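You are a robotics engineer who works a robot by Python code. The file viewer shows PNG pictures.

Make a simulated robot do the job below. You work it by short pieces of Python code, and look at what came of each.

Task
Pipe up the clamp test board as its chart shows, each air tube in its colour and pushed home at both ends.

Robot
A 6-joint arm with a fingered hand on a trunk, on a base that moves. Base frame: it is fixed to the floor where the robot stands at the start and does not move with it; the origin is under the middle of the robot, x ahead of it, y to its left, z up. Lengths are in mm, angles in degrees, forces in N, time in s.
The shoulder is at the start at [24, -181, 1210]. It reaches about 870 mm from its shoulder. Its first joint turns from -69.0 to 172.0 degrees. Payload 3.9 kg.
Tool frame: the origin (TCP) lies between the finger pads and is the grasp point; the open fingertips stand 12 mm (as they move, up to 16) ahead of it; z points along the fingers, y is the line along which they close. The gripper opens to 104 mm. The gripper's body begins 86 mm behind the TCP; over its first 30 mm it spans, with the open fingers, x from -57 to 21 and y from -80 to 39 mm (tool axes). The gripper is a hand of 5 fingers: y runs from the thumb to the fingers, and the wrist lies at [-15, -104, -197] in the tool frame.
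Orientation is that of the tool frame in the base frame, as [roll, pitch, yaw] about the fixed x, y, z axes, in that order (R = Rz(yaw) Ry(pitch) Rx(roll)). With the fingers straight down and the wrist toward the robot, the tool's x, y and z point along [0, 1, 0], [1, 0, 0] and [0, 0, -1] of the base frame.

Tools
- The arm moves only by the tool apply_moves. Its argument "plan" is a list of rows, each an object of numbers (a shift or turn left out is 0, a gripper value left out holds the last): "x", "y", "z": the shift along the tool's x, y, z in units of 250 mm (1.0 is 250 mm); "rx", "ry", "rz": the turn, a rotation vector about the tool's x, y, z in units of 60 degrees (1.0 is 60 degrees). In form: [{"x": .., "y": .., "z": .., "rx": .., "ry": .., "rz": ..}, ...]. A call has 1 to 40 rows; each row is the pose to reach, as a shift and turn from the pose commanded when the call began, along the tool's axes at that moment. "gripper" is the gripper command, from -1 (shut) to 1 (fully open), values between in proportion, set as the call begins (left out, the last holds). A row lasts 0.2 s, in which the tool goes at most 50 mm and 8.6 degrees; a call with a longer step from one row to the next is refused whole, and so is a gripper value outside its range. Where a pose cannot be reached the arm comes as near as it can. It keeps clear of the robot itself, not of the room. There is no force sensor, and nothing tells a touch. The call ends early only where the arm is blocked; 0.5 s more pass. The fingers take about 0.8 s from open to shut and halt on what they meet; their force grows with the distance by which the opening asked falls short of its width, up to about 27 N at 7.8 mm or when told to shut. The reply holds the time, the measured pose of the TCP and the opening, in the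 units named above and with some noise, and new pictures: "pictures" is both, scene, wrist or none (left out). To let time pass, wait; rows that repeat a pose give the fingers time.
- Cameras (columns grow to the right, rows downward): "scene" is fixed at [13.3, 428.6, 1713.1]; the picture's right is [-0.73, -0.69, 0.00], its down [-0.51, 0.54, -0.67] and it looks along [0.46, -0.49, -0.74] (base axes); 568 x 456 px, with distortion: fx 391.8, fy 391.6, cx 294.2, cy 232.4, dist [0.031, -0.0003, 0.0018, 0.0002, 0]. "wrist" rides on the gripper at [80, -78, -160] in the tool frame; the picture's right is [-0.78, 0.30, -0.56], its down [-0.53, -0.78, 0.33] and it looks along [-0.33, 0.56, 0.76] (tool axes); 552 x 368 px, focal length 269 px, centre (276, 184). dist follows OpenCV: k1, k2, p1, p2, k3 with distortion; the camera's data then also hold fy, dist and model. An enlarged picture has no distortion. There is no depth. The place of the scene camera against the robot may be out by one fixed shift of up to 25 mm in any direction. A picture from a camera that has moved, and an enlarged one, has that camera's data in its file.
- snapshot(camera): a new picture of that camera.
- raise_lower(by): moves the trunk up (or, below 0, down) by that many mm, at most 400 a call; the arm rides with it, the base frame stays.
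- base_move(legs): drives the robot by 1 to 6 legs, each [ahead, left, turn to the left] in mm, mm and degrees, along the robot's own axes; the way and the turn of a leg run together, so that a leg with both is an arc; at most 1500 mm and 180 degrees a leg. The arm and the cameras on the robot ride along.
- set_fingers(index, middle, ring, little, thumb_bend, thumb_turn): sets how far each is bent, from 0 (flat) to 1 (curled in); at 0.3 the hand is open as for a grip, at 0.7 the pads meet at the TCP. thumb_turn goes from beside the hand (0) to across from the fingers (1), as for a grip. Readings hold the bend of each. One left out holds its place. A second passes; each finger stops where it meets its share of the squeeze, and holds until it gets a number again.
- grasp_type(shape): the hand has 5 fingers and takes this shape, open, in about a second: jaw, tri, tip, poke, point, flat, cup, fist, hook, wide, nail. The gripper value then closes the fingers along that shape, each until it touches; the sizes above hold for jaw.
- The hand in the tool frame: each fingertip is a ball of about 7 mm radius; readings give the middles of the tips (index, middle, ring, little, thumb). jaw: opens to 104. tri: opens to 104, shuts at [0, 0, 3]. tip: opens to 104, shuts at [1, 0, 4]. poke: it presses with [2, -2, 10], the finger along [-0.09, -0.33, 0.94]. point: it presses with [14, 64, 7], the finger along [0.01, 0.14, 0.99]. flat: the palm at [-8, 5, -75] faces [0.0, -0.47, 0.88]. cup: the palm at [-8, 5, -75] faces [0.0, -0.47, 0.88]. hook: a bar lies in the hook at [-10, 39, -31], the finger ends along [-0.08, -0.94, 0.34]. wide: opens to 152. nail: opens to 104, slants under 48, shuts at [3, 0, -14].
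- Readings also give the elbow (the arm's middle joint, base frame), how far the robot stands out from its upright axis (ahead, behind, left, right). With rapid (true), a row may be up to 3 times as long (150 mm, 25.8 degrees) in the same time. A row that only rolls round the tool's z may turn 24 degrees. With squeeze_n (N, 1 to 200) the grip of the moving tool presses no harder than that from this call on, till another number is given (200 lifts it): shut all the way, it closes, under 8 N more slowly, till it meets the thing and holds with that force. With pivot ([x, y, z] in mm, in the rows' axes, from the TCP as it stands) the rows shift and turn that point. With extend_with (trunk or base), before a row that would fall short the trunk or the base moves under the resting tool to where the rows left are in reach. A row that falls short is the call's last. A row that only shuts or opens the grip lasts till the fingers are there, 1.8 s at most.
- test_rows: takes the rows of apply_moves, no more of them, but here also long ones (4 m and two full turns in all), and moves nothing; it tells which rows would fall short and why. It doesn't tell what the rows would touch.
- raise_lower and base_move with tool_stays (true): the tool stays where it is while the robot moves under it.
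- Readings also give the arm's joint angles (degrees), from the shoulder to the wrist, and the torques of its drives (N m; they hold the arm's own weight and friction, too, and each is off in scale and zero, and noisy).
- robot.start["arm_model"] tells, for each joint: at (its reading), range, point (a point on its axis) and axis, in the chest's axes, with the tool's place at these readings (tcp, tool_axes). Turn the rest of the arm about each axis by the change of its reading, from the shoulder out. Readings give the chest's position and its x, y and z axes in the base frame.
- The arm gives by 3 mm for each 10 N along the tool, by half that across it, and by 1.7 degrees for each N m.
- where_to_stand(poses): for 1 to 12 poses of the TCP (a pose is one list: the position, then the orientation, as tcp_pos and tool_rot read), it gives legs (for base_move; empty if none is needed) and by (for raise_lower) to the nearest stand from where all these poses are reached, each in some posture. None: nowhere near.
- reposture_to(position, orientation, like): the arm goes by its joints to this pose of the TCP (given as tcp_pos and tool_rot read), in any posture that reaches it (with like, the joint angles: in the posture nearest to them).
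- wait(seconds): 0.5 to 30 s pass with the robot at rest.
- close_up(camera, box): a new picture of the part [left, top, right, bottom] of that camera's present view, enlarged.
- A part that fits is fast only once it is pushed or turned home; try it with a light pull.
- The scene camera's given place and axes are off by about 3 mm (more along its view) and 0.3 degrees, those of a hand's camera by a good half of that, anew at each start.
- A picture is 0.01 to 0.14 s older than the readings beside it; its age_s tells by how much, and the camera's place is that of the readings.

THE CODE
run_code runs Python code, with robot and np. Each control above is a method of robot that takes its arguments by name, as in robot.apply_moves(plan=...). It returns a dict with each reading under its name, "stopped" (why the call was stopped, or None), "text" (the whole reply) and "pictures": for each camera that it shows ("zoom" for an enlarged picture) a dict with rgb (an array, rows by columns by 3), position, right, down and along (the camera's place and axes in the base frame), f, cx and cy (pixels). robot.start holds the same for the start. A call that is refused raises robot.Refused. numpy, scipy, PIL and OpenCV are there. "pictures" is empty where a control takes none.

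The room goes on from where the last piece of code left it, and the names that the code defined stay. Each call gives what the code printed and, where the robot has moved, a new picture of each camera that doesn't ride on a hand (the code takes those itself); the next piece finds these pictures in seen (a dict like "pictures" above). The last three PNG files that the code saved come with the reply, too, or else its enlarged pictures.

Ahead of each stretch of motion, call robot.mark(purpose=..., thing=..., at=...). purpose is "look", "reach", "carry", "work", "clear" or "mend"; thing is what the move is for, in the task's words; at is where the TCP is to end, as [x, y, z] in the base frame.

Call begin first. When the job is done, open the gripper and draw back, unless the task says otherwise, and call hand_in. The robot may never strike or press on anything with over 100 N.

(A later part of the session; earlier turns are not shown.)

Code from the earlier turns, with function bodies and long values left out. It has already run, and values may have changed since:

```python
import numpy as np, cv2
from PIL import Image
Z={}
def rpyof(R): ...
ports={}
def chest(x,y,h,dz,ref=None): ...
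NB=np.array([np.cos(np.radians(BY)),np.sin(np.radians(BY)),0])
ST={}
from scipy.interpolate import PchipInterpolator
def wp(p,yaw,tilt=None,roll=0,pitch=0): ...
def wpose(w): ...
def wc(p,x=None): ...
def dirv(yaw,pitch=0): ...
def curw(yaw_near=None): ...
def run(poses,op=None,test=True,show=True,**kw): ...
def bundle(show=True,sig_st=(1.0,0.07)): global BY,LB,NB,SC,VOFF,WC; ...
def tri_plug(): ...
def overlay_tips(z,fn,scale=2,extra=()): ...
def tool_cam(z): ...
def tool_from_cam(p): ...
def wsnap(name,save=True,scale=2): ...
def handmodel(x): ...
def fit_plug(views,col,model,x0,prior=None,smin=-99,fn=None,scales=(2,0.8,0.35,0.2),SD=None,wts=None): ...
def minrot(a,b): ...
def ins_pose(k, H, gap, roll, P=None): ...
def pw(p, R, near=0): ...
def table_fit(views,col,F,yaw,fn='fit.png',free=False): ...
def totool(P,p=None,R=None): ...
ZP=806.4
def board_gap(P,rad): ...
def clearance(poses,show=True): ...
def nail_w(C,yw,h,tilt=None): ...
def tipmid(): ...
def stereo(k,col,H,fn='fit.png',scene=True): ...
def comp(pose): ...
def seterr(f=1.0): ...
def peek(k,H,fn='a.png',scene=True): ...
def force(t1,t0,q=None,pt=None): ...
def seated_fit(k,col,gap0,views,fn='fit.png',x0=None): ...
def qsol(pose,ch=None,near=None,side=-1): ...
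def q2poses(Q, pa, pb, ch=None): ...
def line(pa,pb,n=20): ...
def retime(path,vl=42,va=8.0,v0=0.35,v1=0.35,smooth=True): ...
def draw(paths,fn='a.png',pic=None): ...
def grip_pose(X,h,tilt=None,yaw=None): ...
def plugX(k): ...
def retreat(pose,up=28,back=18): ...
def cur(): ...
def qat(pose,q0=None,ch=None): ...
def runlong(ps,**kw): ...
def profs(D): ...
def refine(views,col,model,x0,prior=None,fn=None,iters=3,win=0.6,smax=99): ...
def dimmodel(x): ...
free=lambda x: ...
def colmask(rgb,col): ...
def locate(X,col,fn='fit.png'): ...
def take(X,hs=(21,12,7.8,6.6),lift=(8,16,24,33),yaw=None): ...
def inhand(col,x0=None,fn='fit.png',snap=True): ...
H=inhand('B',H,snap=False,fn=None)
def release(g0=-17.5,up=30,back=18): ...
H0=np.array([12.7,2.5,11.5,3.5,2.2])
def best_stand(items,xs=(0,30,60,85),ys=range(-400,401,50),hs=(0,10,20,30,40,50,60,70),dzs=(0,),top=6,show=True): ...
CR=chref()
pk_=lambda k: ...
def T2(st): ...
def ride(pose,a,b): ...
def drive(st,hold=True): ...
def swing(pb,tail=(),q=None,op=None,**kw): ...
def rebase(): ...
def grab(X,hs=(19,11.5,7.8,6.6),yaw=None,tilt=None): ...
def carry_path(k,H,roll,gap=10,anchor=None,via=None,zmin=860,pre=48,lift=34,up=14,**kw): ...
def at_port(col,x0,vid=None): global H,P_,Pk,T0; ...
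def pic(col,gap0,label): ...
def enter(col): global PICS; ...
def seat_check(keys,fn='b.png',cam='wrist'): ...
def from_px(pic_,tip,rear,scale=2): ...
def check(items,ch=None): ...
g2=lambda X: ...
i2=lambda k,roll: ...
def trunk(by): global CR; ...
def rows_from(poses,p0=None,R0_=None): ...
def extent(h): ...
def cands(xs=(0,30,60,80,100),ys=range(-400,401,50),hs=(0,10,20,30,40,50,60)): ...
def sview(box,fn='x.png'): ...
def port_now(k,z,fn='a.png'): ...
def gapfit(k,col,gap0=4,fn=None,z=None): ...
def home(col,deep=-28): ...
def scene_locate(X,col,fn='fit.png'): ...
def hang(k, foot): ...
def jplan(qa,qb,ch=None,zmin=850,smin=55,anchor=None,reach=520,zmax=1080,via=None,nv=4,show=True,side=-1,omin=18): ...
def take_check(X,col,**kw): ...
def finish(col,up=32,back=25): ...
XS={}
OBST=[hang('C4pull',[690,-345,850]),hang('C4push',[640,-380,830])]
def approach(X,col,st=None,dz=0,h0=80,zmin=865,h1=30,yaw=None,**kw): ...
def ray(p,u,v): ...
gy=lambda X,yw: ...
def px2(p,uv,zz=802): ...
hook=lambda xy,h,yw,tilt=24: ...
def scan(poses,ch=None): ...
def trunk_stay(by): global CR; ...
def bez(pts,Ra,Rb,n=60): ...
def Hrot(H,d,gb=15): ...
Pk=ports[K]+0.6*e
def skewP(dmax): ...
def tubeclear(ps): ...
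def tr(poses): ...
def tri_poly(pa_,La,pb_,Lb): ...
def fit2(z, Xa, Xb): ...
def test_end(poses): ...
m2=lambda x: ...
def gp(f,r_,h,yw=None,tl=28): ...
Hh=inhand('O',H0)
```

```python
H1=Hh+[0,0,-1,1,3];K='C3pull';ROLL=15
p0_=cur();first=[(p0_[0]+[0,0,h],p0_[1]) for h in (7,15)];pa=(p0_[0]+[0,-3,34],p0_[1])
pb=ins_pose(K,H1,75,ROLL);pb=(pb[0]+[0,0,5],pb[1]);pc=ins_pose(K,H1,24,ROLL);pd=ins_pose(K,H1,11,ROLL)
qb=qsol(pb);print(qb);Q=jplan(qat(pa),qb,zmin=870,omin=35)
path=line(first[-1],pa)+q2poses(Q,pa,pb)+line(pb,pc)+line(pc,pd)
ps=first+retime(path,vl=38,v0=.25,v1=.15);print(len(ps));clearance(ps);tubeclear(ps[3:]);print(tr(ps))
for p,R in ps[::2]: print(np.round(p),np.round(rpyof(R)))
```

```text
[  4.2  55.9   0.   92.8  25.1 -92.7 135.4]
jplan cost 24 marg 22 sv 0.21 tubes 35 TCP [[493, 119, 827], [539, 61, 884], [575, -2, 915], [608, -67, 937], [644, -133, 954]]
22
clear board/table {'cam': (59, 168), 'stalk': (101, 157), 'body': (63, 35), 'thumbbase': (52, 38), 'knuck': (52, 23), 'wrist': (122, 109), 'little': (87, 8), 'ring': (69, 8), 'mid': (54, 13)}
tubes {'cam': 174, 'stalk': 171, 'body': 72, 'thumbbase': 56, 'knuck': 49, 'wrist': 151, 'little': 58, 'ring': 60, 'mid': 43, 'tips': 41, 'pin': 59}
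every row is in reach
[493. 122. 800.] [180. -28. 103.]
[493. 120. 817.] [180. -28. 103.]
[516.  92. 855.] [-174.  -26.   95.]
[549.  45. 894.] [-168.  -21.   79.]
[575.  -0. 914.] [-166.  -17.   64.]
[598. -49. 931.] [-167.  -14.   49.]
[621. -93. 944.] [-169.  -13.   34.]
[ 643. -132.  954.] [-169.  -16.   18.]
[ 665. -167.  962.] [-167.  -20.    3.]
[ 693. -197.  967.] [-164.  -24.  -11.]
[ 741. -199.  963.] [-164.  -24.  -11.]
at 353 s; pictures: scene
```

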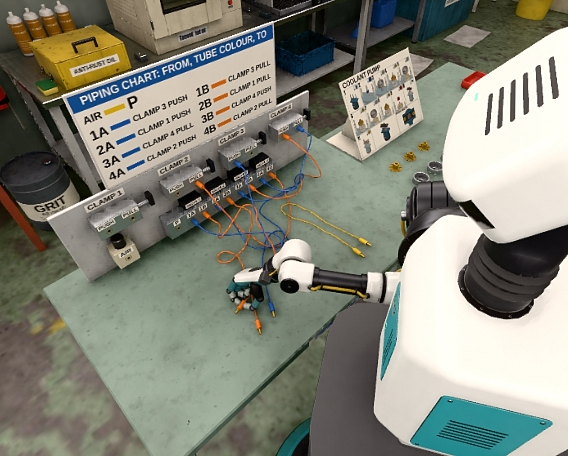

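```python
Q=jplan(qat(pa),qb,zmin=870,omin=60)
path=line(first[-1],pa)+q2poses(Q,pa,pb)+line(pb,pc)+line(pc,pd)
ps=first+retime(path,vl=38,v0=.25,v1=.15);tubeclear(ps[3:])
robot.mark(purpose='carry',thing='orange air tube plug to clamp 3 pull',at=ps[-1][0].tolist())
runlong(ps);at_port('O',H1)
```

```text
jplan cost 26 marg 19 sv 0.18 tubes 59 TCP [[493, 119, 827], [531, 59, 884], [557, -10, 916], [581, -80, 940], [626, -144, 956]]
tubes {'cam': 174, 'stalk': 171, 'body': 72, 'thumbbase': 56, 'knuck': 60, 'wrist': 151, 'little': 60, 'ring': 66, 'mid': 61, 'tips': 45, 'pin': 67}
t 359.0 stop None tcp [ 748.3 -197.8  965.3] err [1.7 1.1 1.9] [-0.4  0.2  0. ] open 6.5 [2.7, 9.6, -12.9] [1.8, -13.5, -14.6] q [ 25  44  72  10 -90 119]
in hand [11.6, 2.7, 12.2, 4.7, 5.5] g 0.85 rms 0.049 [159] tip [27.5  4.  13.7] off tips [-0.8 -0.7 -2.5]
port C3pull score 0.60 across 0.21
err [0.1 0.7 1.9]
at 359 s; pictures: scene, fit.png, w.png, a.png
```

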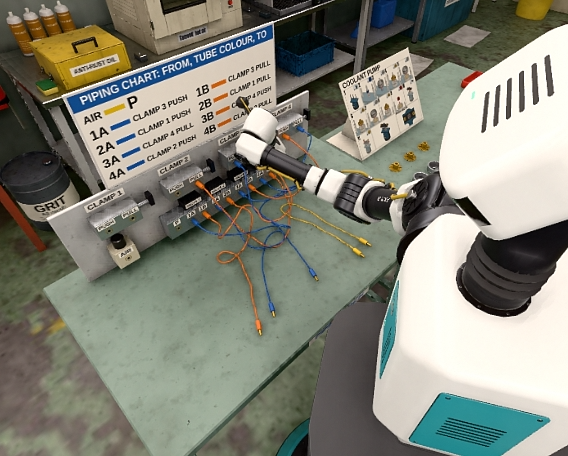

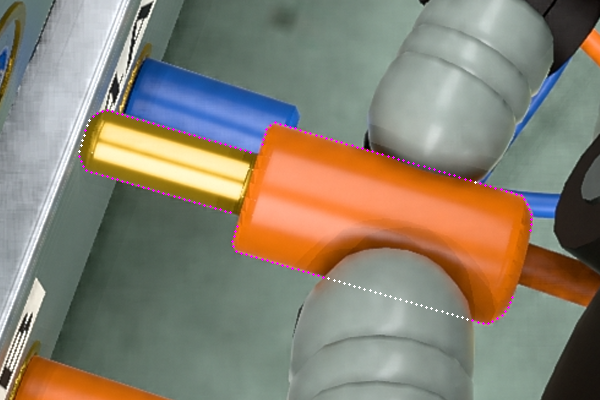

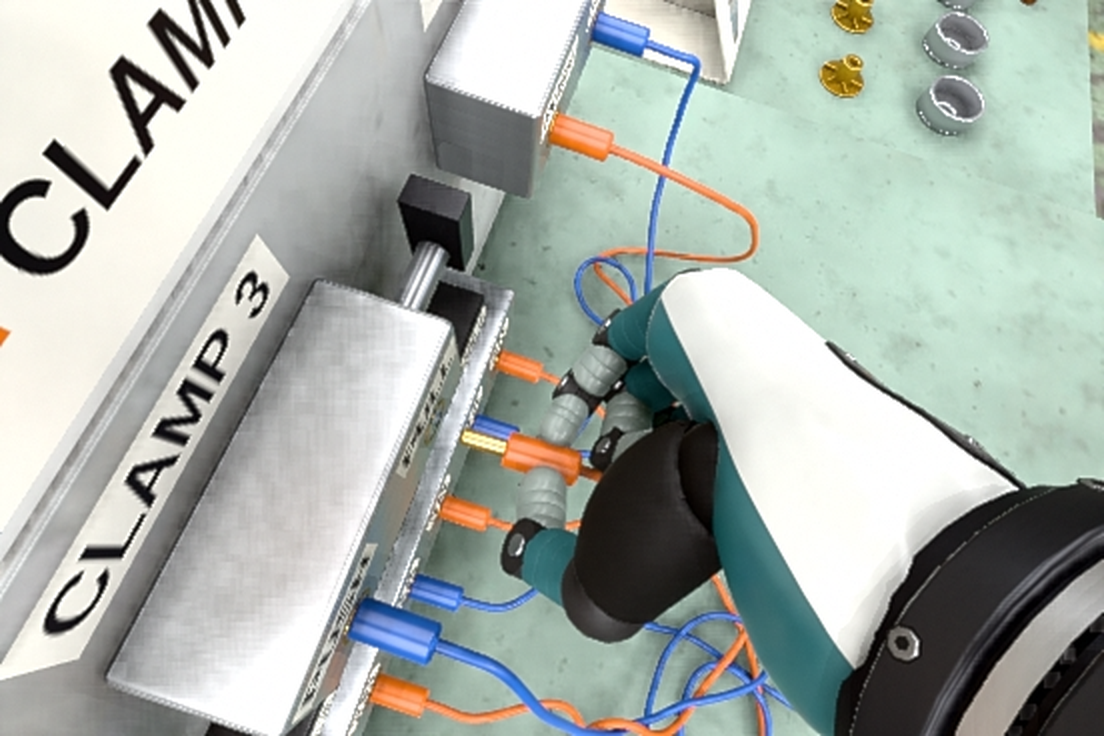

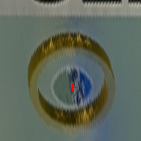

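```python
P_=skewP(1.5)
print(finish('O',back=32))
```

```text
clear board/table {'cam': (22, 347), 'stalk': (64, 341), 'body': (34, 205), 'thumbbase': (24, 215), 'knuck': (20, 180), 'wrist': (85, 301), 'little': (54, 172), 'ring': (37, 167), 'mid': (21, 168)}
t 360.6 stop None tcp [ 762.4 -200.9  963. ] err [-1.4 -1.3 -0.7] [-0.2 -0.   0.3] open 6.5 [2.7, 9.6, -12.9] [1.8, -13.5, -14.6] q [ 33  41  62   6 -88 117]
C3pull gap 9.2 yaw 1.0 off -0.8 0.67
    in gap 9.2 hand 8.3 force [2.3 1.5 1. ]
entered True
t 362.8 stop None tcp [ 776.9 -201.4  963.8] err [-8.4 -1.   0. ] [ 0.1  0.3 -0. ] open 4.9 [4.1, 8.8, -12.6] [-0.5, -11.5, -15.4] q [ 38  39  54   3 -84 113]
C3pull gap -0.3 yaw 1.7 off 0.8 0.53
    push gap -0.3 hand -4.0 force [18.1 -1.2  3.8]
t 363.8 stop None tcp [ 775.3 -199.8  963.5] err [ 3.2  0.1 -0.3] [0.2 0.2 0.3] open 4.8 [4.1, 8.8, -12.6] [2.5, -11.6, -14.9] q [ 35  40  59   5 -86 115]
C3pull gap 0.5 yaw -0.5 off -0.7 0.57
    pull gap 0.5 hand -1.0 force [-6.2  1.5  1.2]
rest -17.95196330001079
t 365.3 stop None tcp [ 747.9 -207.3  997.3] err [ 1.6 -1.1 -0.6] [0.2 0.2 0.1] open 23.3 [2.1, 18.9, -12.4] [2.3, -18.0, -14.9] q [ 28  46  73  12 -94 118]
C3pull gap -0.1 yaw -0.3 off -0.4 0.89
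True
at 365 s; pictures: scene, ins.png, b.png, w.png
```

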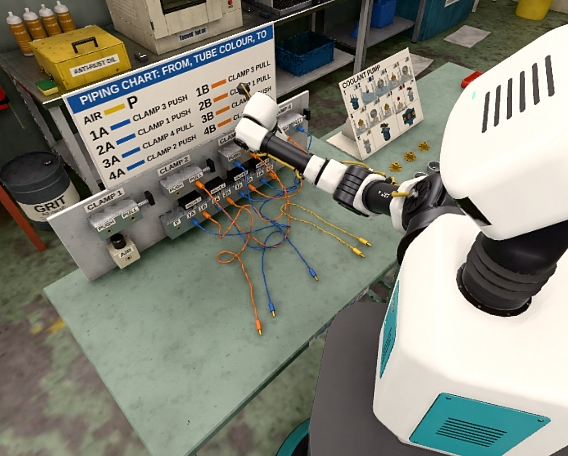

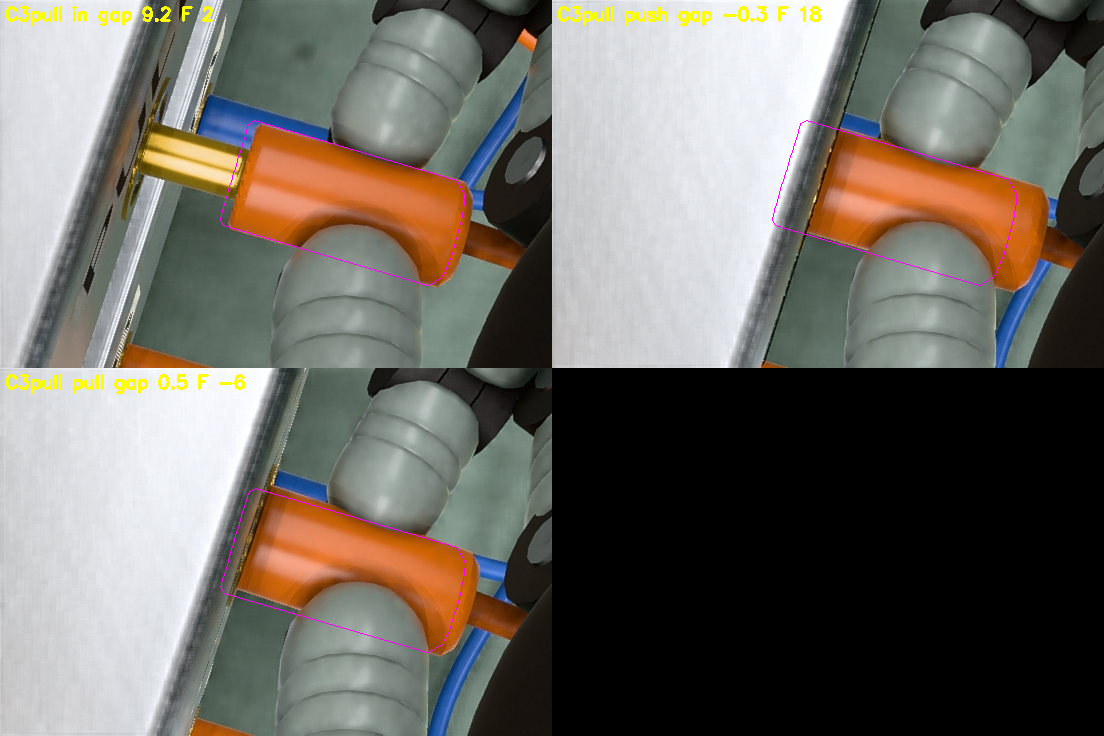

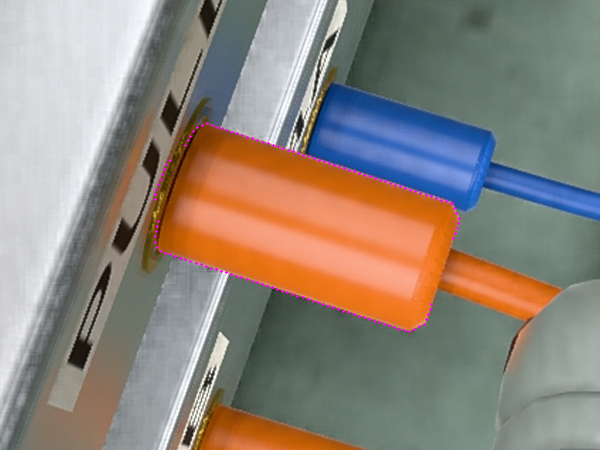

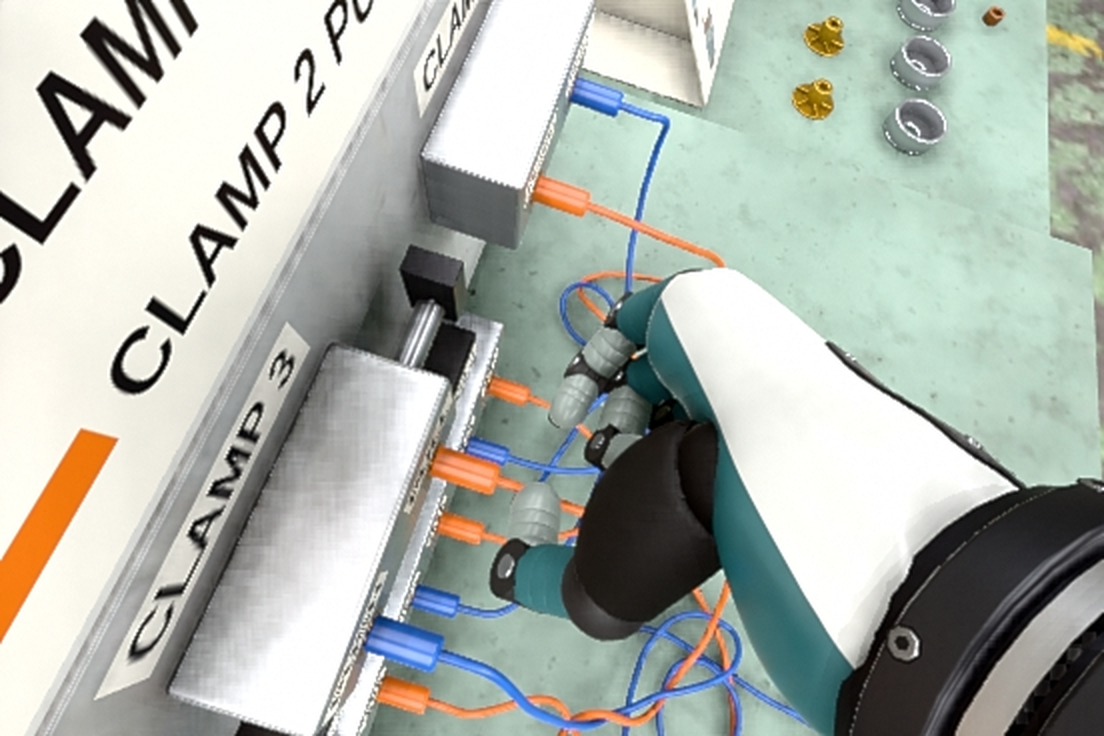

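```python
OBST.append(PchipInterpolator(np.arange(5),np.array([[760,-201,975],[720,-200,960],[660,-180,920],[610,-120,880],[600,-50,850.]]))(np.linspace(0,4,14)))
XS['Ya']=scene_locate(XS['Ya'],'Y',fn='a.png');XS['Yb']=scene_locate(XS['Yb'],'Y',fn='b.png')
print(CR[0],ST['base'],ST['r']['trunk travel left (down, up)'])
items={'Yb':g2(XS['Yb']),'P':i2('P',10),'Ya':g2(XS['Ya']),'Ya205':g2(np.array([395,-215,ZP,205,0.])),'AIR':i2('AIR',15)}
allp=[p for v in items.values() for p in v]
sts_,S=best_stand(allp,xs=(0,35,55,75),ys=range(-100,301,50),hs=(0,10,20,30,40),dzs=(-150,-100,-50,0),show=False)
Sg=S.reshape(len(sts_),-1,2).min(-1);print(list(items))
for tot in (Sg[:,:2].min(1),Sg[:,:4].min(1),Sg.min(1)):
    for i in np.argsort(-tot)[:5]: print('  ',sts_[i],np.round(Sg[i]).astype(int))
    print()
check([('Yb7',grip_pose(XS['Yb'],7)),('Yb50',grip_pose(XS['Yb'],50)),('Yb80',grip_pose(XS['Yb'],80))]+[('P',p) for p in i2('P',10)])
zs=sview([200,140,380,290])
```

```text
scene plug [ 369.3 -234.6  175.2] [162]
scene plug [ 380.3 -282.2  183.8] [172]
[ -25.6   -4.1 1300.4] [ 25.6 137.5  30. ] [-404.0, 53.0]
['Yb', 'P', 'Ya', 'Ya205', 'AIR']
   (35, 150, 40, 0) [11 13 -9 10 -9]
   (55, 200, 30, -50) [ 8 21 -9  4 -9]
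   (55, 150, 30, 0) [13  8 10 15 -9]
   (35, 200, 30, -50) [ 7 16 -9 11 -9]
   (55, 200, 20, -100) [ 7 18 -9 -9 -9]

   (55, 150, 30, 0) [13  8 10 15 -9]
   (75, 100, 10, -150) [ 7 -9  7 -9 -9]
   (75, 100, 10, -100) [ 4 -9 17 -9 -9]
   (75, 100, 10, -50) [ 2 -9 14 -9 -9]
   (75, 100, 10, 0) [ 2 -9 12 -9 -9]

   (0, -100, 0, -150) [-9 -9 -9 -9 -9]
   (0, -100, 0, -100) [-9 -9 -9 -9 -9]
   (0, -100, 0, -50) [-9 -9 -9 -9 -9]
   (0, -100, 0, 0) [-9 -9 -9 -9 -9]
   (0, -100, 10, -150) [-9 -9 -9 -9 -9]

Yb7 (array([  -6,   58,   47,  100, -100,  -98]), 'marg 15 sv 0.14')
Yb50 (array([-21,  69,  60, 117, -94, -94]), 'marg 21 sv 0.17')
Yb80 (array([-31,  78,  65, 129, -89, -95]), 'marg 26 sv 0.15')
P None
P (array([ 40,   4,  43, -34, -81, 140]), 'marg 27 sv 0.28')
x (453, 568, 3) 1183.8 296.6 279.2
at 365 s; pictures: a.png, b.png, x.png
```

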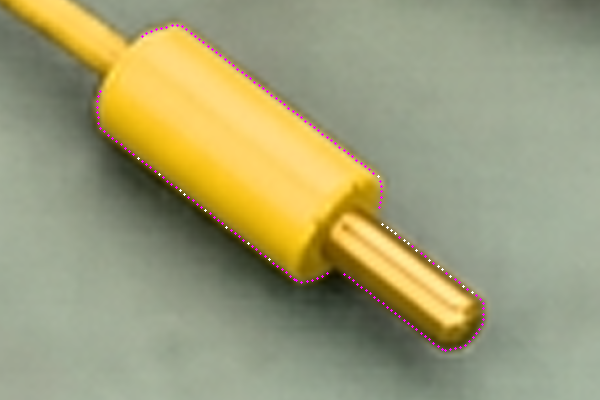

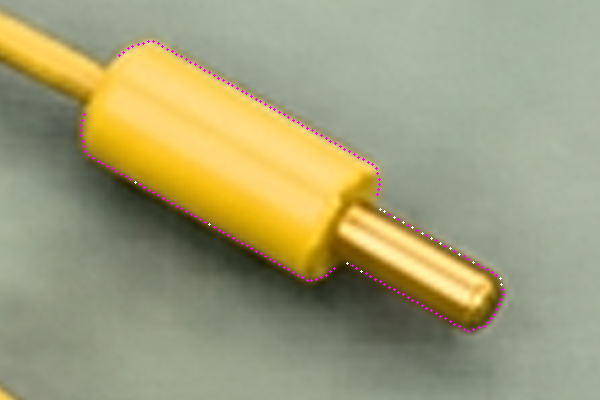

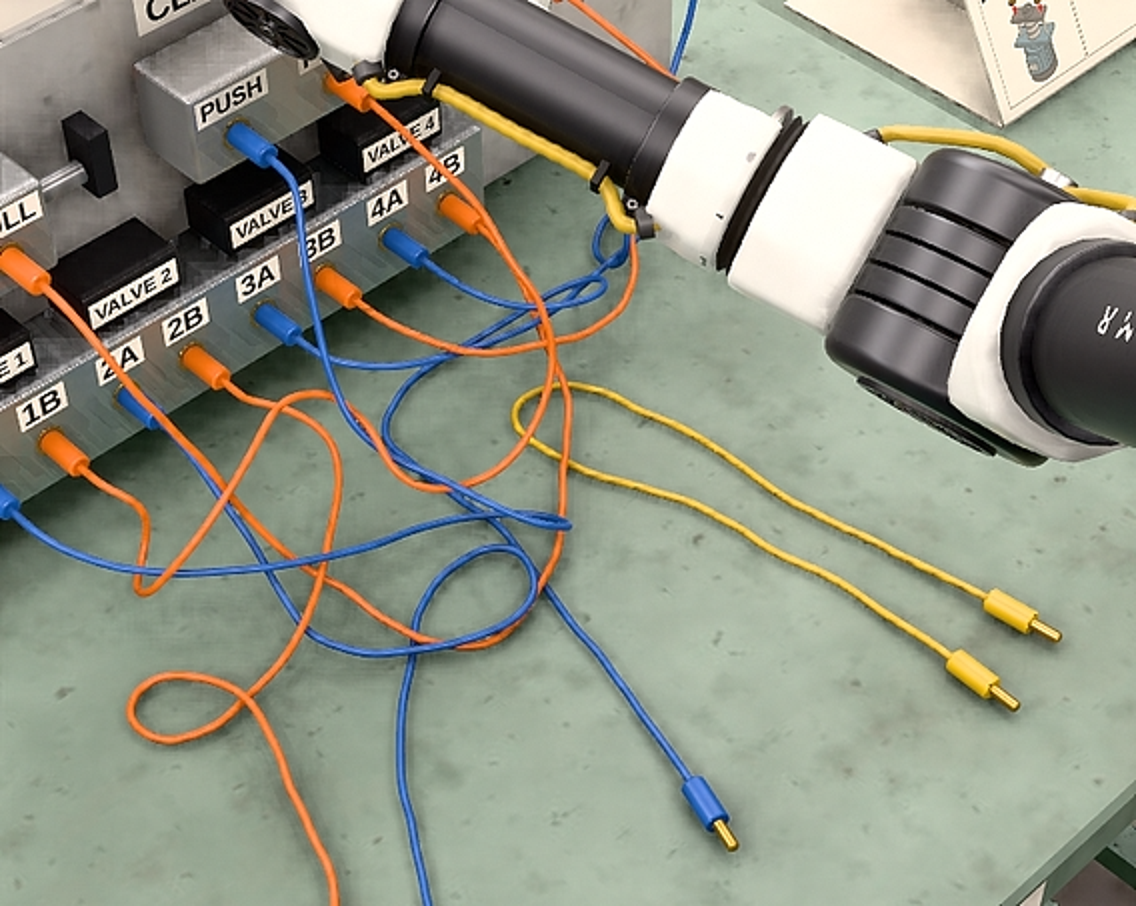

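```python
X=XS['Yb']
ps=swing(grip_pose(X,70),[grip_pose(X,30)],zmin=870,omin=35);tubeclear(ps);print(tr(ps[:40]))
for p,R in ps[::2]: print(np.round(p),np.round(rpyof(R)))
for dz in (-40,-70,-100): check([('P',p) for p in i2('P',8)],chest(*ST['base'],dz,CR))
```

```text
jplan cost 45 marg 14 sv 0.16 tubes 30 TCP [[746, -206, 998], [671, -222, 987], [597, -229, 954], [524, -237, 920], [453, -251, 889]]
30
clear board/table {'cam': (55, 184), 'stalk': (98, 172), 'body': (83, 49), 'thumbbase': (74, 53), 'knuck': (63, 37), 'wrist': (119, 121), 'little': (91, 23), 'ring': (72, 23), 'mid': (57, 28)}
tubes {'cam': 156, 'stalk': 177, 'body': 70, 'thumbbase': 85, 'knuck': 40, 'wrist': 116, 'little': 61, 'ring': 56, 'mid': 59, 'tips': 19, 'pin': 53}
every row is in reach
[ 742. -208.  997.] [-165.  -21.   -9.]
[ 722. -213.  996.] [-168.  -14.    2.]
[ 697. -218.  993.] [-168.   -5.   16.]
[ 672. -222.  988.] [-165.    3.   29.]
[ 648. -225.  979.] [-159.    8.   43.]
[ 624. -227.  967.] [-151.   10.   58.]
[ 600. -229.  956.] [-143.    8.   73.]
[ 577. -231.  944.] [-137.    4.   88.]
[ 553. -233.  933.] [-133.   -2.  102.]
[ 528. -236.  922.] [-131.  -11.  116.]
[ 502. -240.  911.] [-134.  -20.  129.]
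[ 476. -245.  899.] [-141.  -30.  143.]
[ 446. -253.  885.] [-155.  -36.  160.]
[ 411. -268.  866.] [-172.  -35.  177.]
[ 392. -281.  831.] [-180.  -30. -176.]
P None
P (array([ 39,   3,  50, -35, -87, 136]), 'marg 26 sv 0.33')
P None
P (array([ 40,   4,  55, -35, -92, 133]), 'marg 23 sv 0.36')
P (array([ 60,   7,  21, -35, -79, 137]), 'marg 19 sv 0.13')
P (array([ 41,   4,  59, -35, -96, 130]), 'marg 19 sv 0.39')
at 365 s; pictures: scene
```

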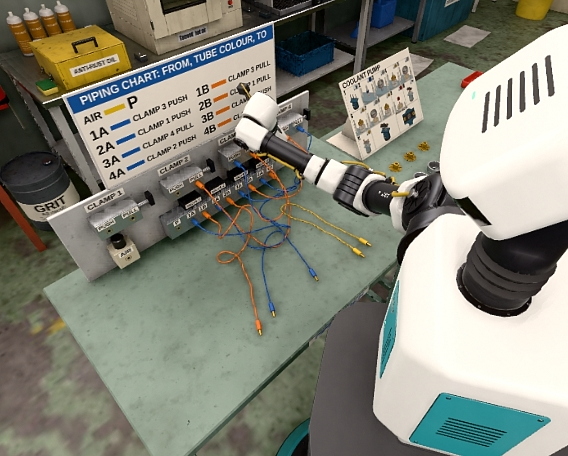

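```python
robot.mark(purpose='reach',thing='yellow air tube plug for port P',at=grip_pose(X,7)[0].tolist())
runlong(ps)
X=locate(X,'Y');Image.fromarray(Z['wh']['rgb']).resize((1104,736),Image.LANCZOS).save('w.png');print('err',ST['p']-ST['cp']);rebase()
```

```text
t 372.3 stop None tcp [ 393.6 -281.4  816.5] err [ 1.4 -0.8  0.2] [-0.  -0.   0.1] open 23.3 [2.1, 18.9, -12.4] [2.3, -18.0, -14.9] q [-15  65  57 110 -96 -94]
plug [ 379.4 -282.8  807.8  183.9   -0.5] g 0.69 rms 0.028 [130] moved [-0.9 -0.6  1.4  0.1 -0.5]
err [ 1.9 -1.   0.2]
at 372 s; pictures: scene, fit.png, w.png
```

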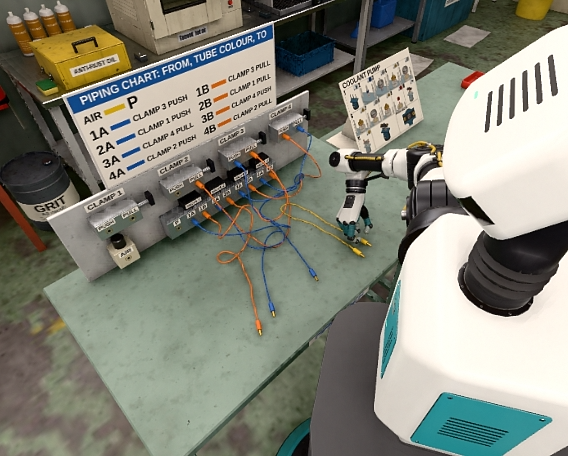

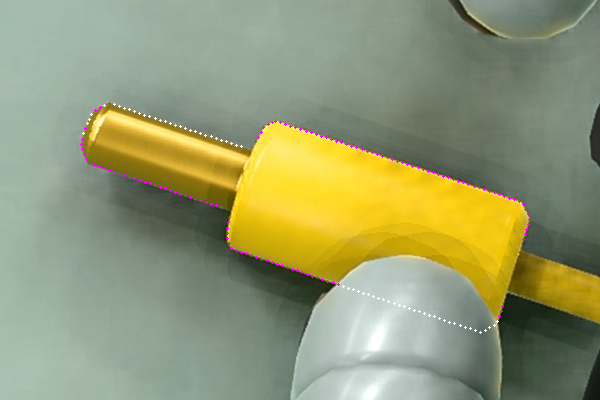

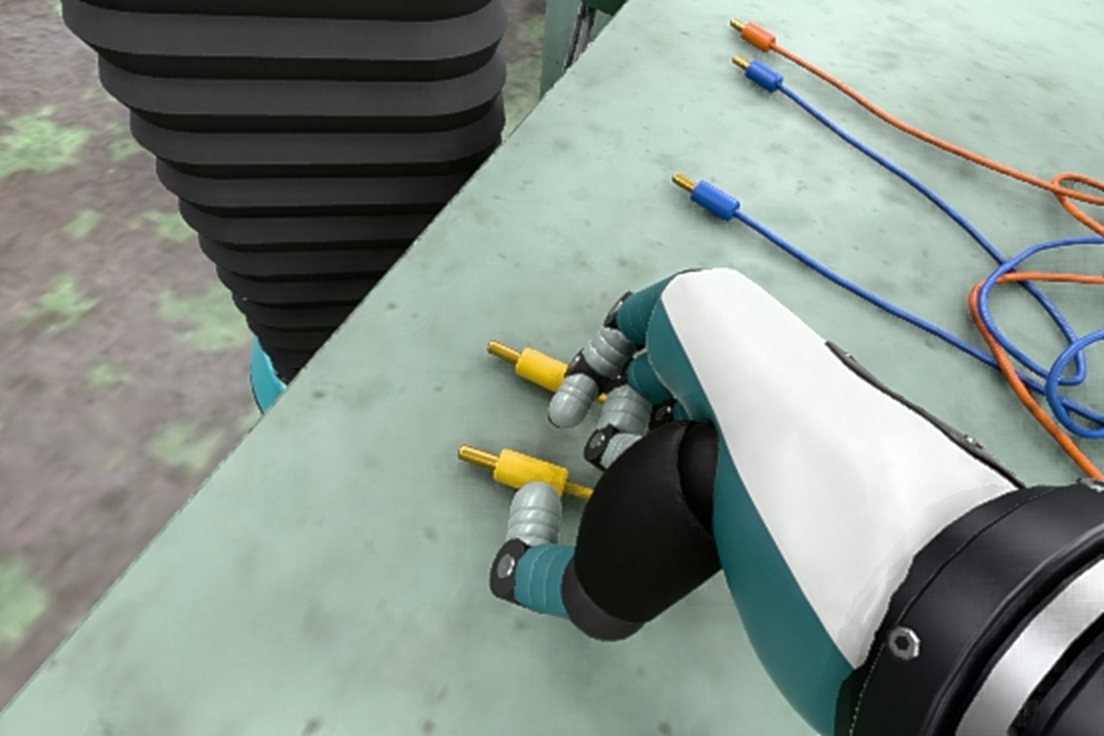

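```python
o=wc(Z['wh'])['position'];X[:3]=o+(X[:3]-o)*(ZP-o[2])/(X[2]-o[2])
H1=take_check(X,'Y');print(H1)
items={'P':[ins_pose('P',H1,-28,8),ins_pose('P',H1,60,8)],'Ya':g2(XS['Ya']),'Ya195':g2(np.array([385,-225,ZP,195,0.])),'Ya215':g2(np.array([420,-190,ZP,215,0.]))}
allp=[p for v in items.values() for p in v]
sts_,S=best_stand(allp,xs=(25,35,45),ys=range(80,221,20),hs=(30,34,38,42),dzs=(-60,-30,0,30),show=False)
Sg=S.reshape(len(sts_),-1,2).min(-1);print(list(items))
for tot in (Sg.min(1),Sg[:,[0,2]].min(1)):
    for i in np.argsort(-tot)[:5]: print('  ',sts_[i],np.round(Sg[i]).astype(int))
    print()
```

```text
t 373.5 stop None tcp [ 390.2 -281.1  793.9] err [-0.9 -0.5  1. ] [ 0.3  0.1 -0.1] open 23.3 [2.5, 19.4, -13.8] [2.7, -19.2, -14.9] q [ -9  60  50 103 -99 -97]
t 374.9 stop None tcp [ 390.3 -280.8  793.8] err [-0.8 -0.2  0.9] [ 0.2  0.1 -0. ] open 9.1 [4.4, 8.5, -13.5] [3.1, -14.6, -16.0] q [ -9  60  50 103 -99 -97]
in hand [11.5, 2.9, 13.6, 2.4, -0.3] g 0.82 rms 0.040 [128] tip [27.5  3.6 13.5] off tips [-1.8 -0.9 -1. ]
err [-0.4 -0.2 -0.2]
[11.5  2.6 13.9  3.4  2.7]
['P', 'Ya', 'Ya195', 'Ya215']
   (45, 180, 42, 30) [13 12 14 16]
   (35, 200, 38, 0) [13 11 12 13]
   (25, 200, 42, 0) [13  9 12 13]
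   (45, 200, 38, 0) [17  9 11 14]
   (45, 180, 34, 0) [10 11 13  9]

   (45, 180, 42, 30) [13 12 14 16]
   (45, 200, 34, 0) [13 12 13  9]
   (35, 200, 38, 0) [13 11 12 13]
   (25, 200, 42, 0) [13  9 12 13]
   (45, 220, 38, 0) [18  9 12 14]
at 375 s; pictures: scene, fit.png
```

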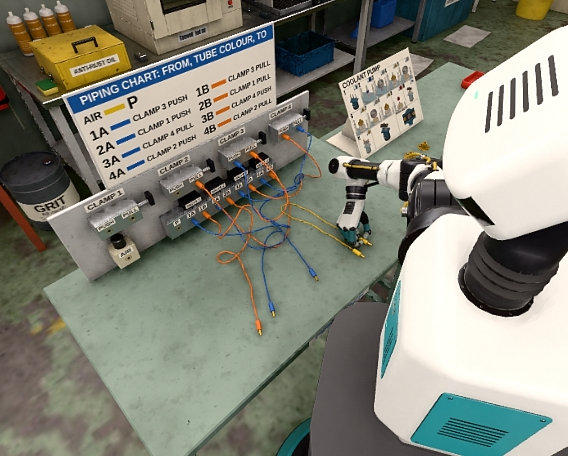

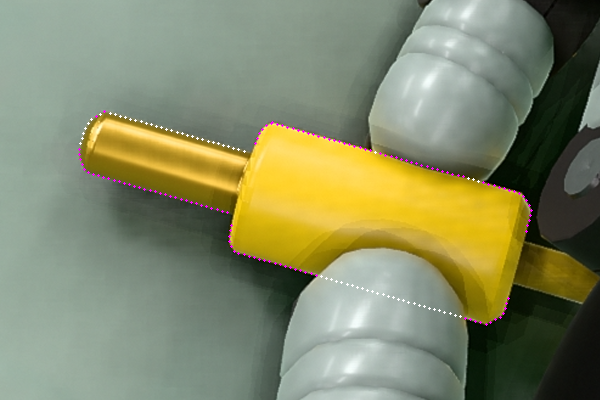

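```python
K='P';ROLL=8;st=(42,200,37)
OBST.append(PchipInterpolator(np.arange(5),np.array([[770,41,855],[700,30,835],[630,-10,845],[570,-70,860],[590,-80,880.]]))(np.linspace(0,4,14)))
b0=ST['base'].copy()
pm=wpose(wp([545,100,895],5,27,8));pre=ride(pm,st,b0);print(pre[0],rpyof(pre[1]));check([('pre',pre)])
p0_=cur();first=[(p0_[0]+[0,0,h],p0_[1]) for h in (7,15)];pa=(p0_[0]+[0,0,34],p0_[1])
Q=jplan(qat(pa),qsol(pre),zmin=865,omin=45)
ps=first+retime(line(first[-1],pa)+q2poses(Q,pa,pre),vl=38,v0=.25,v1=.35);print(len(ps));clearance(ps);tubeclear(ps);print(tr(ps))
for p,R in ps[::2]: print(np.round(p),np.round(rpyof(R)))
tubeclear([ride(pre,b0,b0+(np.array(st)-b0)*t) for t in np.linspace(0,1,8)])
```

```text
[512.7 -23.1 895. ] [-171.   -26.7   -6.1]
pre (array([  -5,    8,  114,  -31, -104,  125]), 'marg 11 sv 0.48')
jplan cost 47 marg 7 sv 0.17 tubes 44 TCP [[391, -281, 827], [424, -234, 882], [451, -186, 893], [476, -135, 888], [500, -79, 886]]
34
clear board/table {'cam': (248, 167), 'stalk': (256, 156), 'body': (209, 33), 'thumbbase': (266, 37), 'knuck': (209, 21), 'wrist': (153, 105), 'little': (256, 6), 'ring': (256, 6), 'mid': (247, 12)}
tubes {'cam': 173, 'stalk': 178, 'body': 67, 'thumbbase': 106, 'knuck': 45, 'wrist': 105, 'little': 95, 'ring': 77, 'mid': 58, 'tips': 51, 'pin': 63}
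every row is in reach
[ 391. -281.  800.] [-180.  -30. -176.]
[ 391. -281.  817.] [-180.  -30. -176.]
[ 402. -264.  847.] [-171.  -36.  178.]
[ 418. -242.  874.] [-152.  -40.  163.]
[ 431. -223.  889.] [-135.  -35.  147.]
[ 443. -202.  893.] [-125.  -24.  135.]
[ 453. -182.  893.] [-122.  -11.  125.]
[ 463. -163.  892.] [-124.    1.  116.]
[ 472. -144.  889.] [-131.   11.  105.]
[ 481. -126.  886.] [-142.   17.   91.]
[ 488. -108.  885.] [-153.   18.   77.]
[494. -92. 885.] [-164.   15.   62.]
[500. -77. 886.] [-171.    8.   48.]
[506. -64. 887.] [-175.   -0.   35.]
[510. -51. 888.] [-176.   -9.   22.]
[513. -37. 891.] [-175.  -18.    9.]
[513. -26. 894.] [-172.  -25.   -3.]
tubes {'cam': 233, 'stalk': 244, 'body': 130, 'thumbbase': 137, 'knuck': 99, 'wrist': 238, 'little': 120, 'ring': 99, 'mid': 85, 'tips': 69, 'pin': 89}
at 375 s; pictures: scene
```

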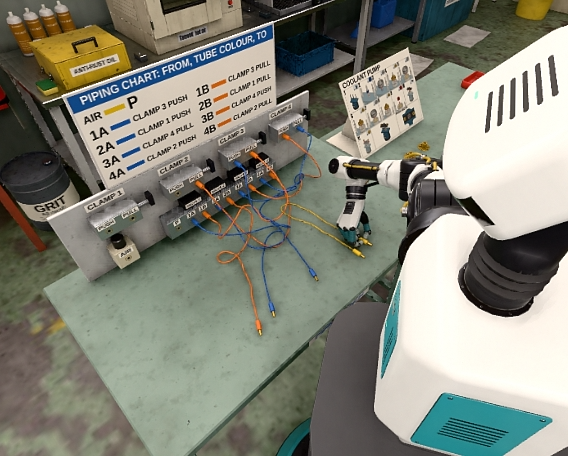

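```python
robot.mark(purpose='carry',thing='yellow air tube plug to port P',at=ins_pose(K,H1,10,ROLL)[0].tolist())
runlong(ps)
r=drive(st);assert not r['stopped']
Hh=inhand('Y',H1);Image.fromarray(Z['wh']['rgb']).resize((1104,736),Image.LANCZOS).save('w.png')
zs=sview([170,160,390,336])
```

```text
t 382.7 stop None tcp [510.8 -23.9 895.4] err [-1.9 -0.8  0.4] [ 0.  -0.1  0.1] open 7.3 [3.9, 9.8, -14.7] [2.5, -13.1, -16.4] q [  -5    8  115  -32 -104  124]
clear board/table {'cam': (257, 273), 'stalk': (294, 264), 'body': (270, 133), 'thumbbase': (264, 140), 'knuck': (261, 114), 'wrist': (315, 219), 'little': (298, 102), 'ring': (278, 100), 'mid': (262, 103)}
leg [48.2 43.1] 7.0
t 384.4 stop None tcp [542.5, 99.5, 895.3] [-171.1, -26.7, 1.0] open 7.3 idx [4.1, 10.4, -13.0] thumb [2.5, -13.1, -16.4] 
  q [-5.3, 7.7, 0.0, 114.7, -31.3, -104.0, 124.5] base [39.0, 199.9, 37.0] chest [18.2, 183.2, 1300.4]
ridden aim - measured [-0.5  2.6 -0.2]
in hand [12.3, 2.9, 13.2, 5.6, 5.9] g 0.76 rms 0.044 [151] tip [28.1  4.5 14.9] off tips [-0.6 -0.1 -3. ]
x (453, 568, 3) 1010.3 320.3 186.7
at 384 s; pictures: scene, fit.png, w.png, x.png
```

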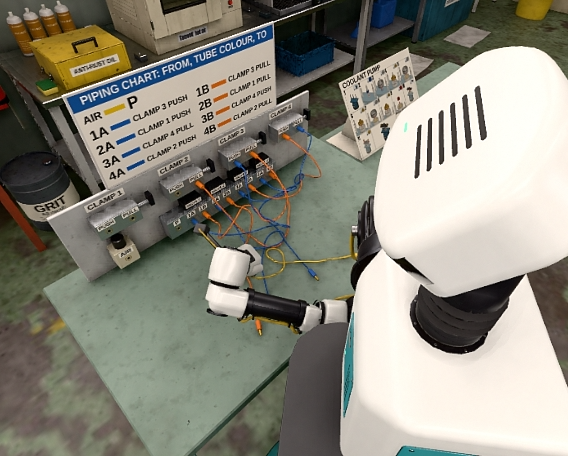

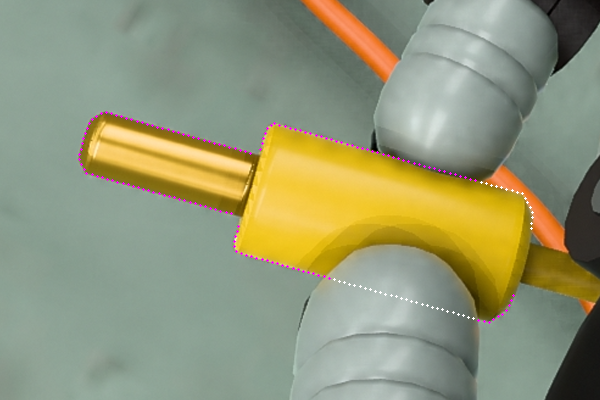

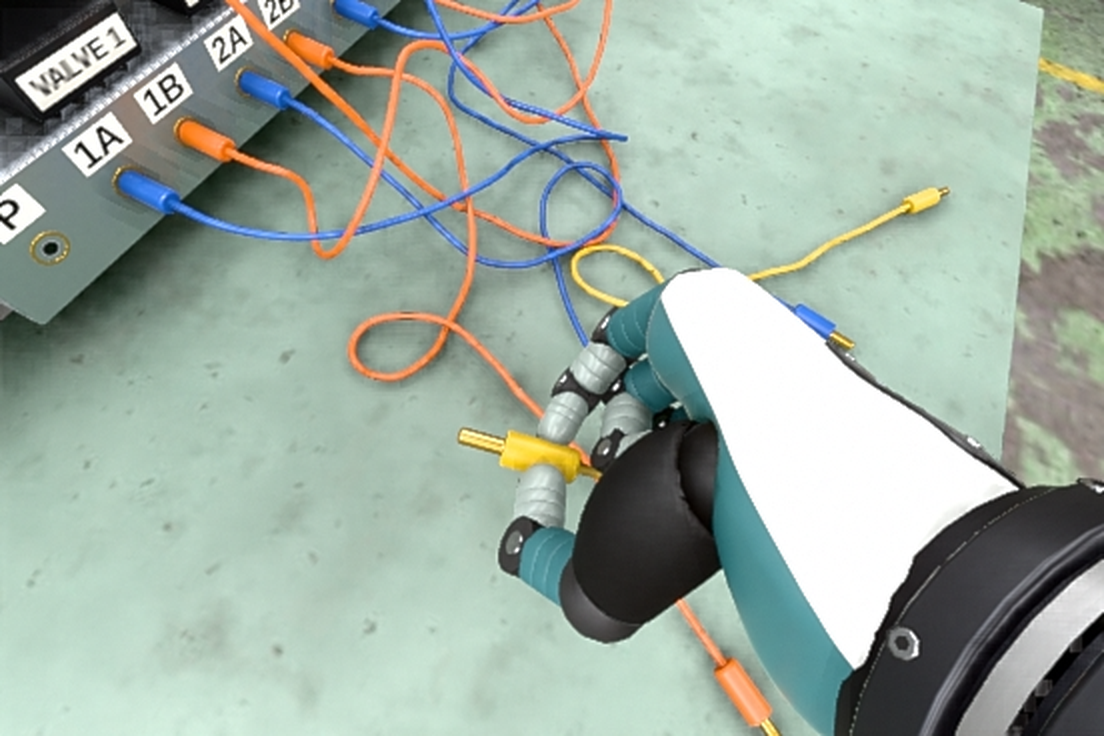

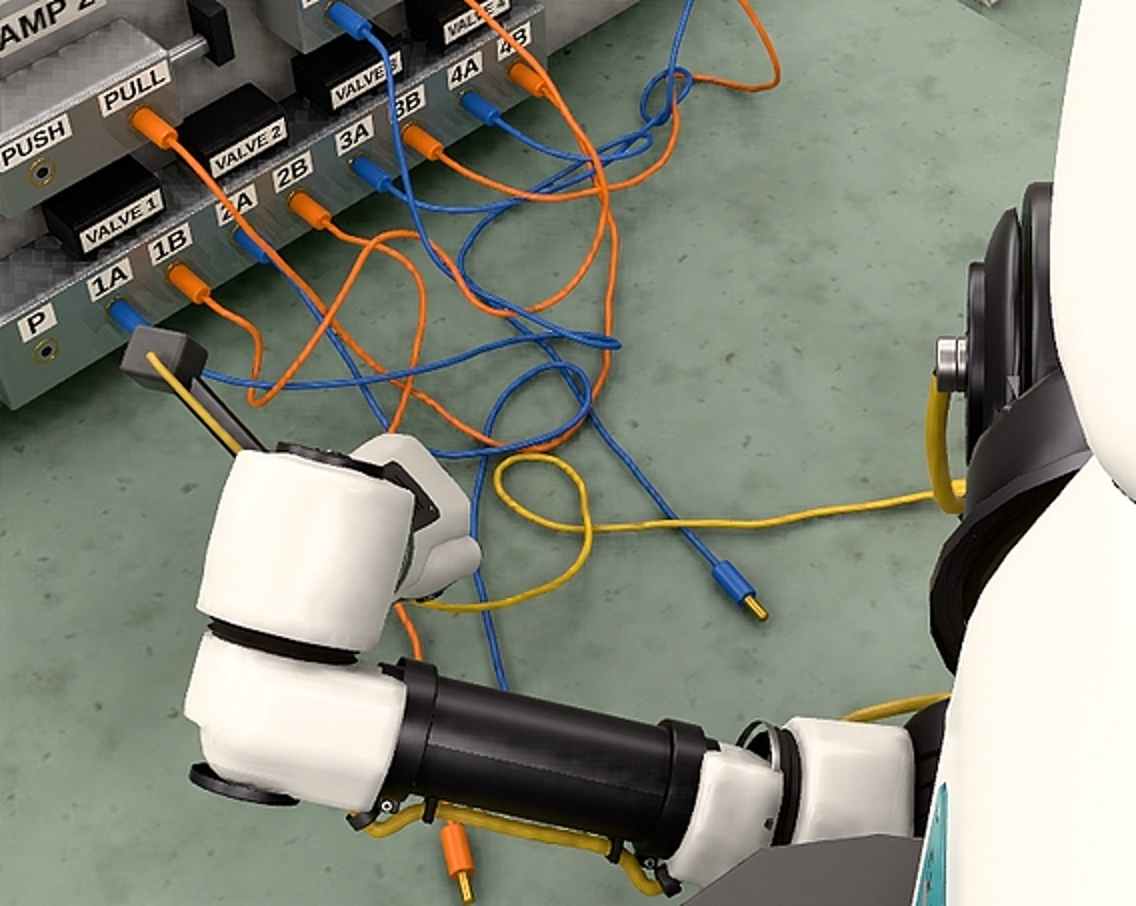

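```python
H1=Hh.copy()
pa=cur();pc=ins_pose(K,H1,28,ROLL);pd=ins_pose(K,H1,10,ROLL)
ps=retime(bez([pa[0],pa[0]+[60,15,-5],pc[0]-55*NB+[0,10,14],pc[0]],pa[1],pc[1])+line(pc,pd),vl=34,v0=.3,v1=.15);clearance(ps);tubeclear(ps);check([('deep',ins_pose(K,H1,-30,ROLL))])
run(ps);at_port('Y',H1)
```

```text
clear board/table {'cam': (23, 220), 'stalk': (50, 213), 'body': (50, 85), 'thumbbase': (37, 90), 'knuck': (53, 65), 'wrist': (68, 172), 'little': (87, 54), 'ring': (70, 50), 'mid': (56, 52)}
tubes {'cam': 143, 'stalk': 158, 'body': 70, 'thumbbase': 91, 'knuck': 32, 'wrist': 153, 'little': 48, 'ring': 29, 'mid': 18, 'tips': 29, 'pin': 46}
deep (array([ 52,  18,  16, -27, -70, 139]), 'marg 14 sv 0.07')
t 387.6 stop None tcp [758.6  93.7 843.2] err [0.1 2.7 0.1] [-0.1  0.2  0.1] open 6.3 [4.0, 9.1, -14.1] [2.9, -13.6, -14.7] q [ 35  17  48 -22 -86 136]
in hand [12.6, 2.9, 12.3, 4.0, 6.4] g 0.79 rms 0.050 [165] tip [28.4  4.1 14.1] off tips [-0.6 -0.5 -3.9]
port P score 0.70 across 2.87
err [-0.3  2.7 -0.7]
at 388 s; pictures: scene, fit.png, w.png, a.png
```

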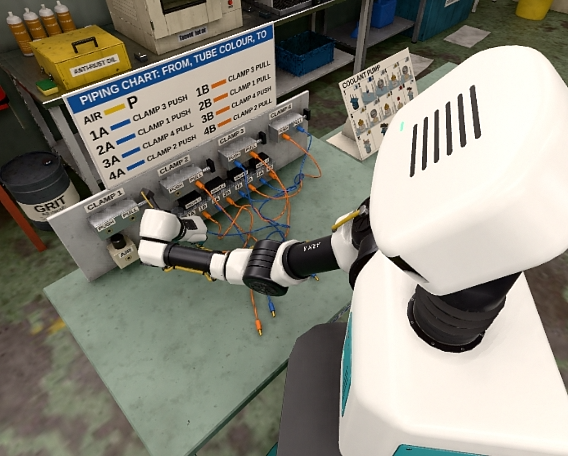

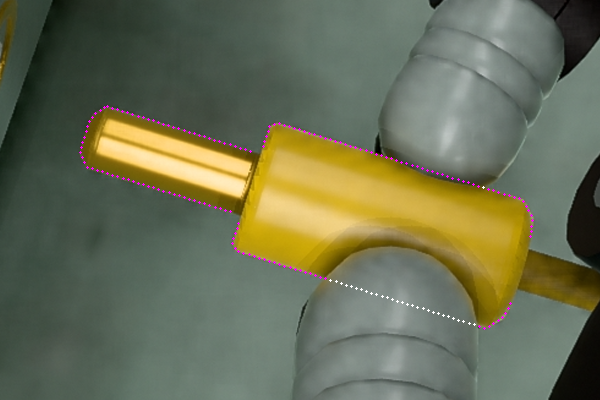

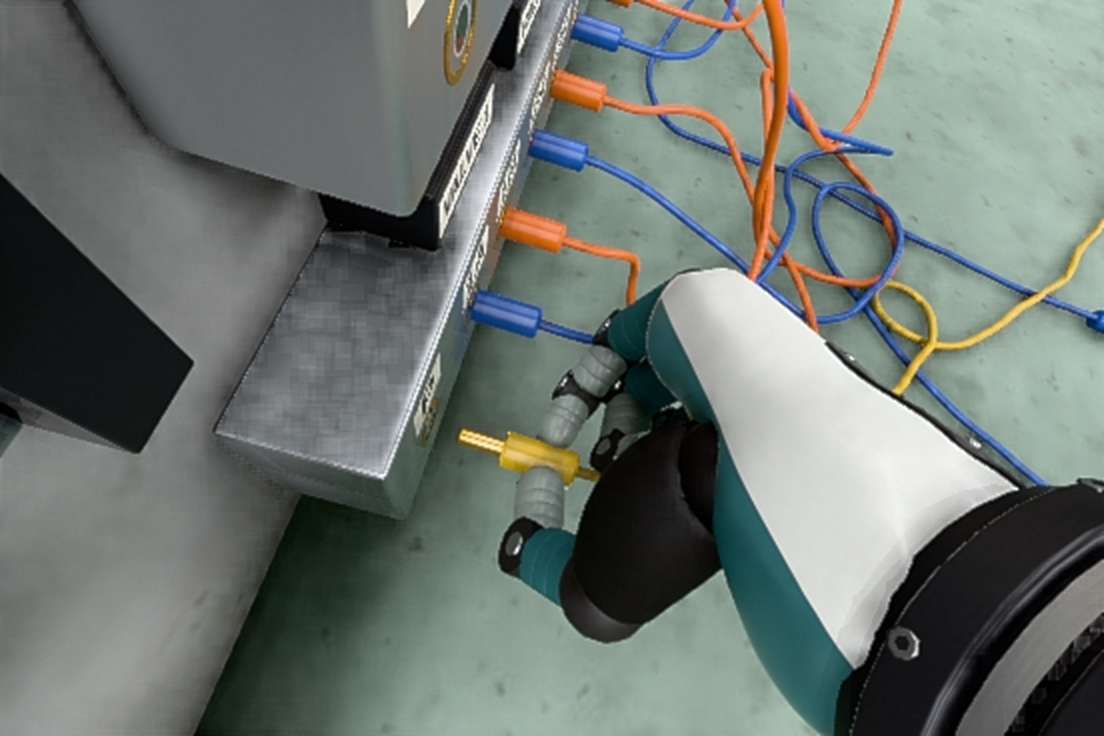

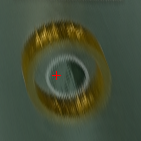

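```python
def Hrot(H,d,gb=15,dp=0):
    G=H[:3]-gb*dirv(H[3],H[4]);return np.r_[G+gb*dirv(H[3]-d,H[4]-dp),H[3]-d,H[4]-dp]
def skewP(dmax,pmax=0):
    def f(g_):
        s=float(np.clip((-4-g_)/12,0,1));return ins_pose(K,Hrot(H,dmax*s,dp=pmax*s),g_,ROLL,Pk)
    return f
e=np.cross(NB,ports[K]-wc(Z['wh'])['position']);e/=np.linalg.norm(e);Pk=ports[K]+0.3*e
P_=skewP(1,2.5);check([('deep',P_(-32))])
print(finish('Y'))
```

```text
deep (array([ 46,  18,  27, -26, -72, 137]), 'marg 25 sv 0.15')
clear board/table {'cam': (18, 221), 'stalk': (30, 213), 'body': (21, 83), 'thumbbase': (10, 90), 'knuck': (21, 64), 'wrist': (47, 170), 'little': (55, 52), 'ring': (38, 50), 'mid': (23, 52)}
t 389.2 stop None tcp [775.2  90.6 844.6] err [0.3 0.5 0.6] [-0.2 -0.1 -0.2] open 6.4 [4.0, 9.1, -14.1] [2.5, -12.7, -14.6] q [ 38  18  42 -23 -82 135]
P gap 11.2 yaw 1.5 off -0.0 0.62
    in gap 11.2 hand 9.4 force [2.9 1.3 1.6]
entered True
t 391.3 stop None tcp [789.   89.6 843.1] err [-7.8  0.4 -1. ] [-0.4  0.3  0. ] open 4.7 [2.6, 9.9, -13.3] [1.2, -12.4, -15.9] q [ 42  18  34 -25 -76 137]
P gap 0.3 yaw 0.6 off 1.1 0.54
    push gap 0.3 hand -4.4 force [17.1 -3.2  2.7]
t 392.4 stop None tcp [788.8  90.  843.9] err [ 4.3  0.2 -0.2] [-0.2  0.   0.3] open 3.9 [4.5, 8.1, -13.5] [1.9, -11.9, -15.6] q [ 39  18  40 -24 -78 136]
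P gap -0.4 yaw 0.1 off 0.8 0.66
    pull gap -0.4 hand -3.2 force [-6.5 -1.7  3.9]
rest -18.982393157589332
t 393.8 stop None tcp [764.3  84.7 878.2] err [-0.6 -2.4  0.7] [-0.4 -0.   0.1] open 24.4 [2.5, 20.0, -14.2] [2.2, -20.6, -14.6] q [ 32  19  57 -22 -89 132]
P gap -1.0 yaw 0.5 off 1.5 0.84
True
at 394 s; pictures: scene, ins.png, b.png, w.png
```

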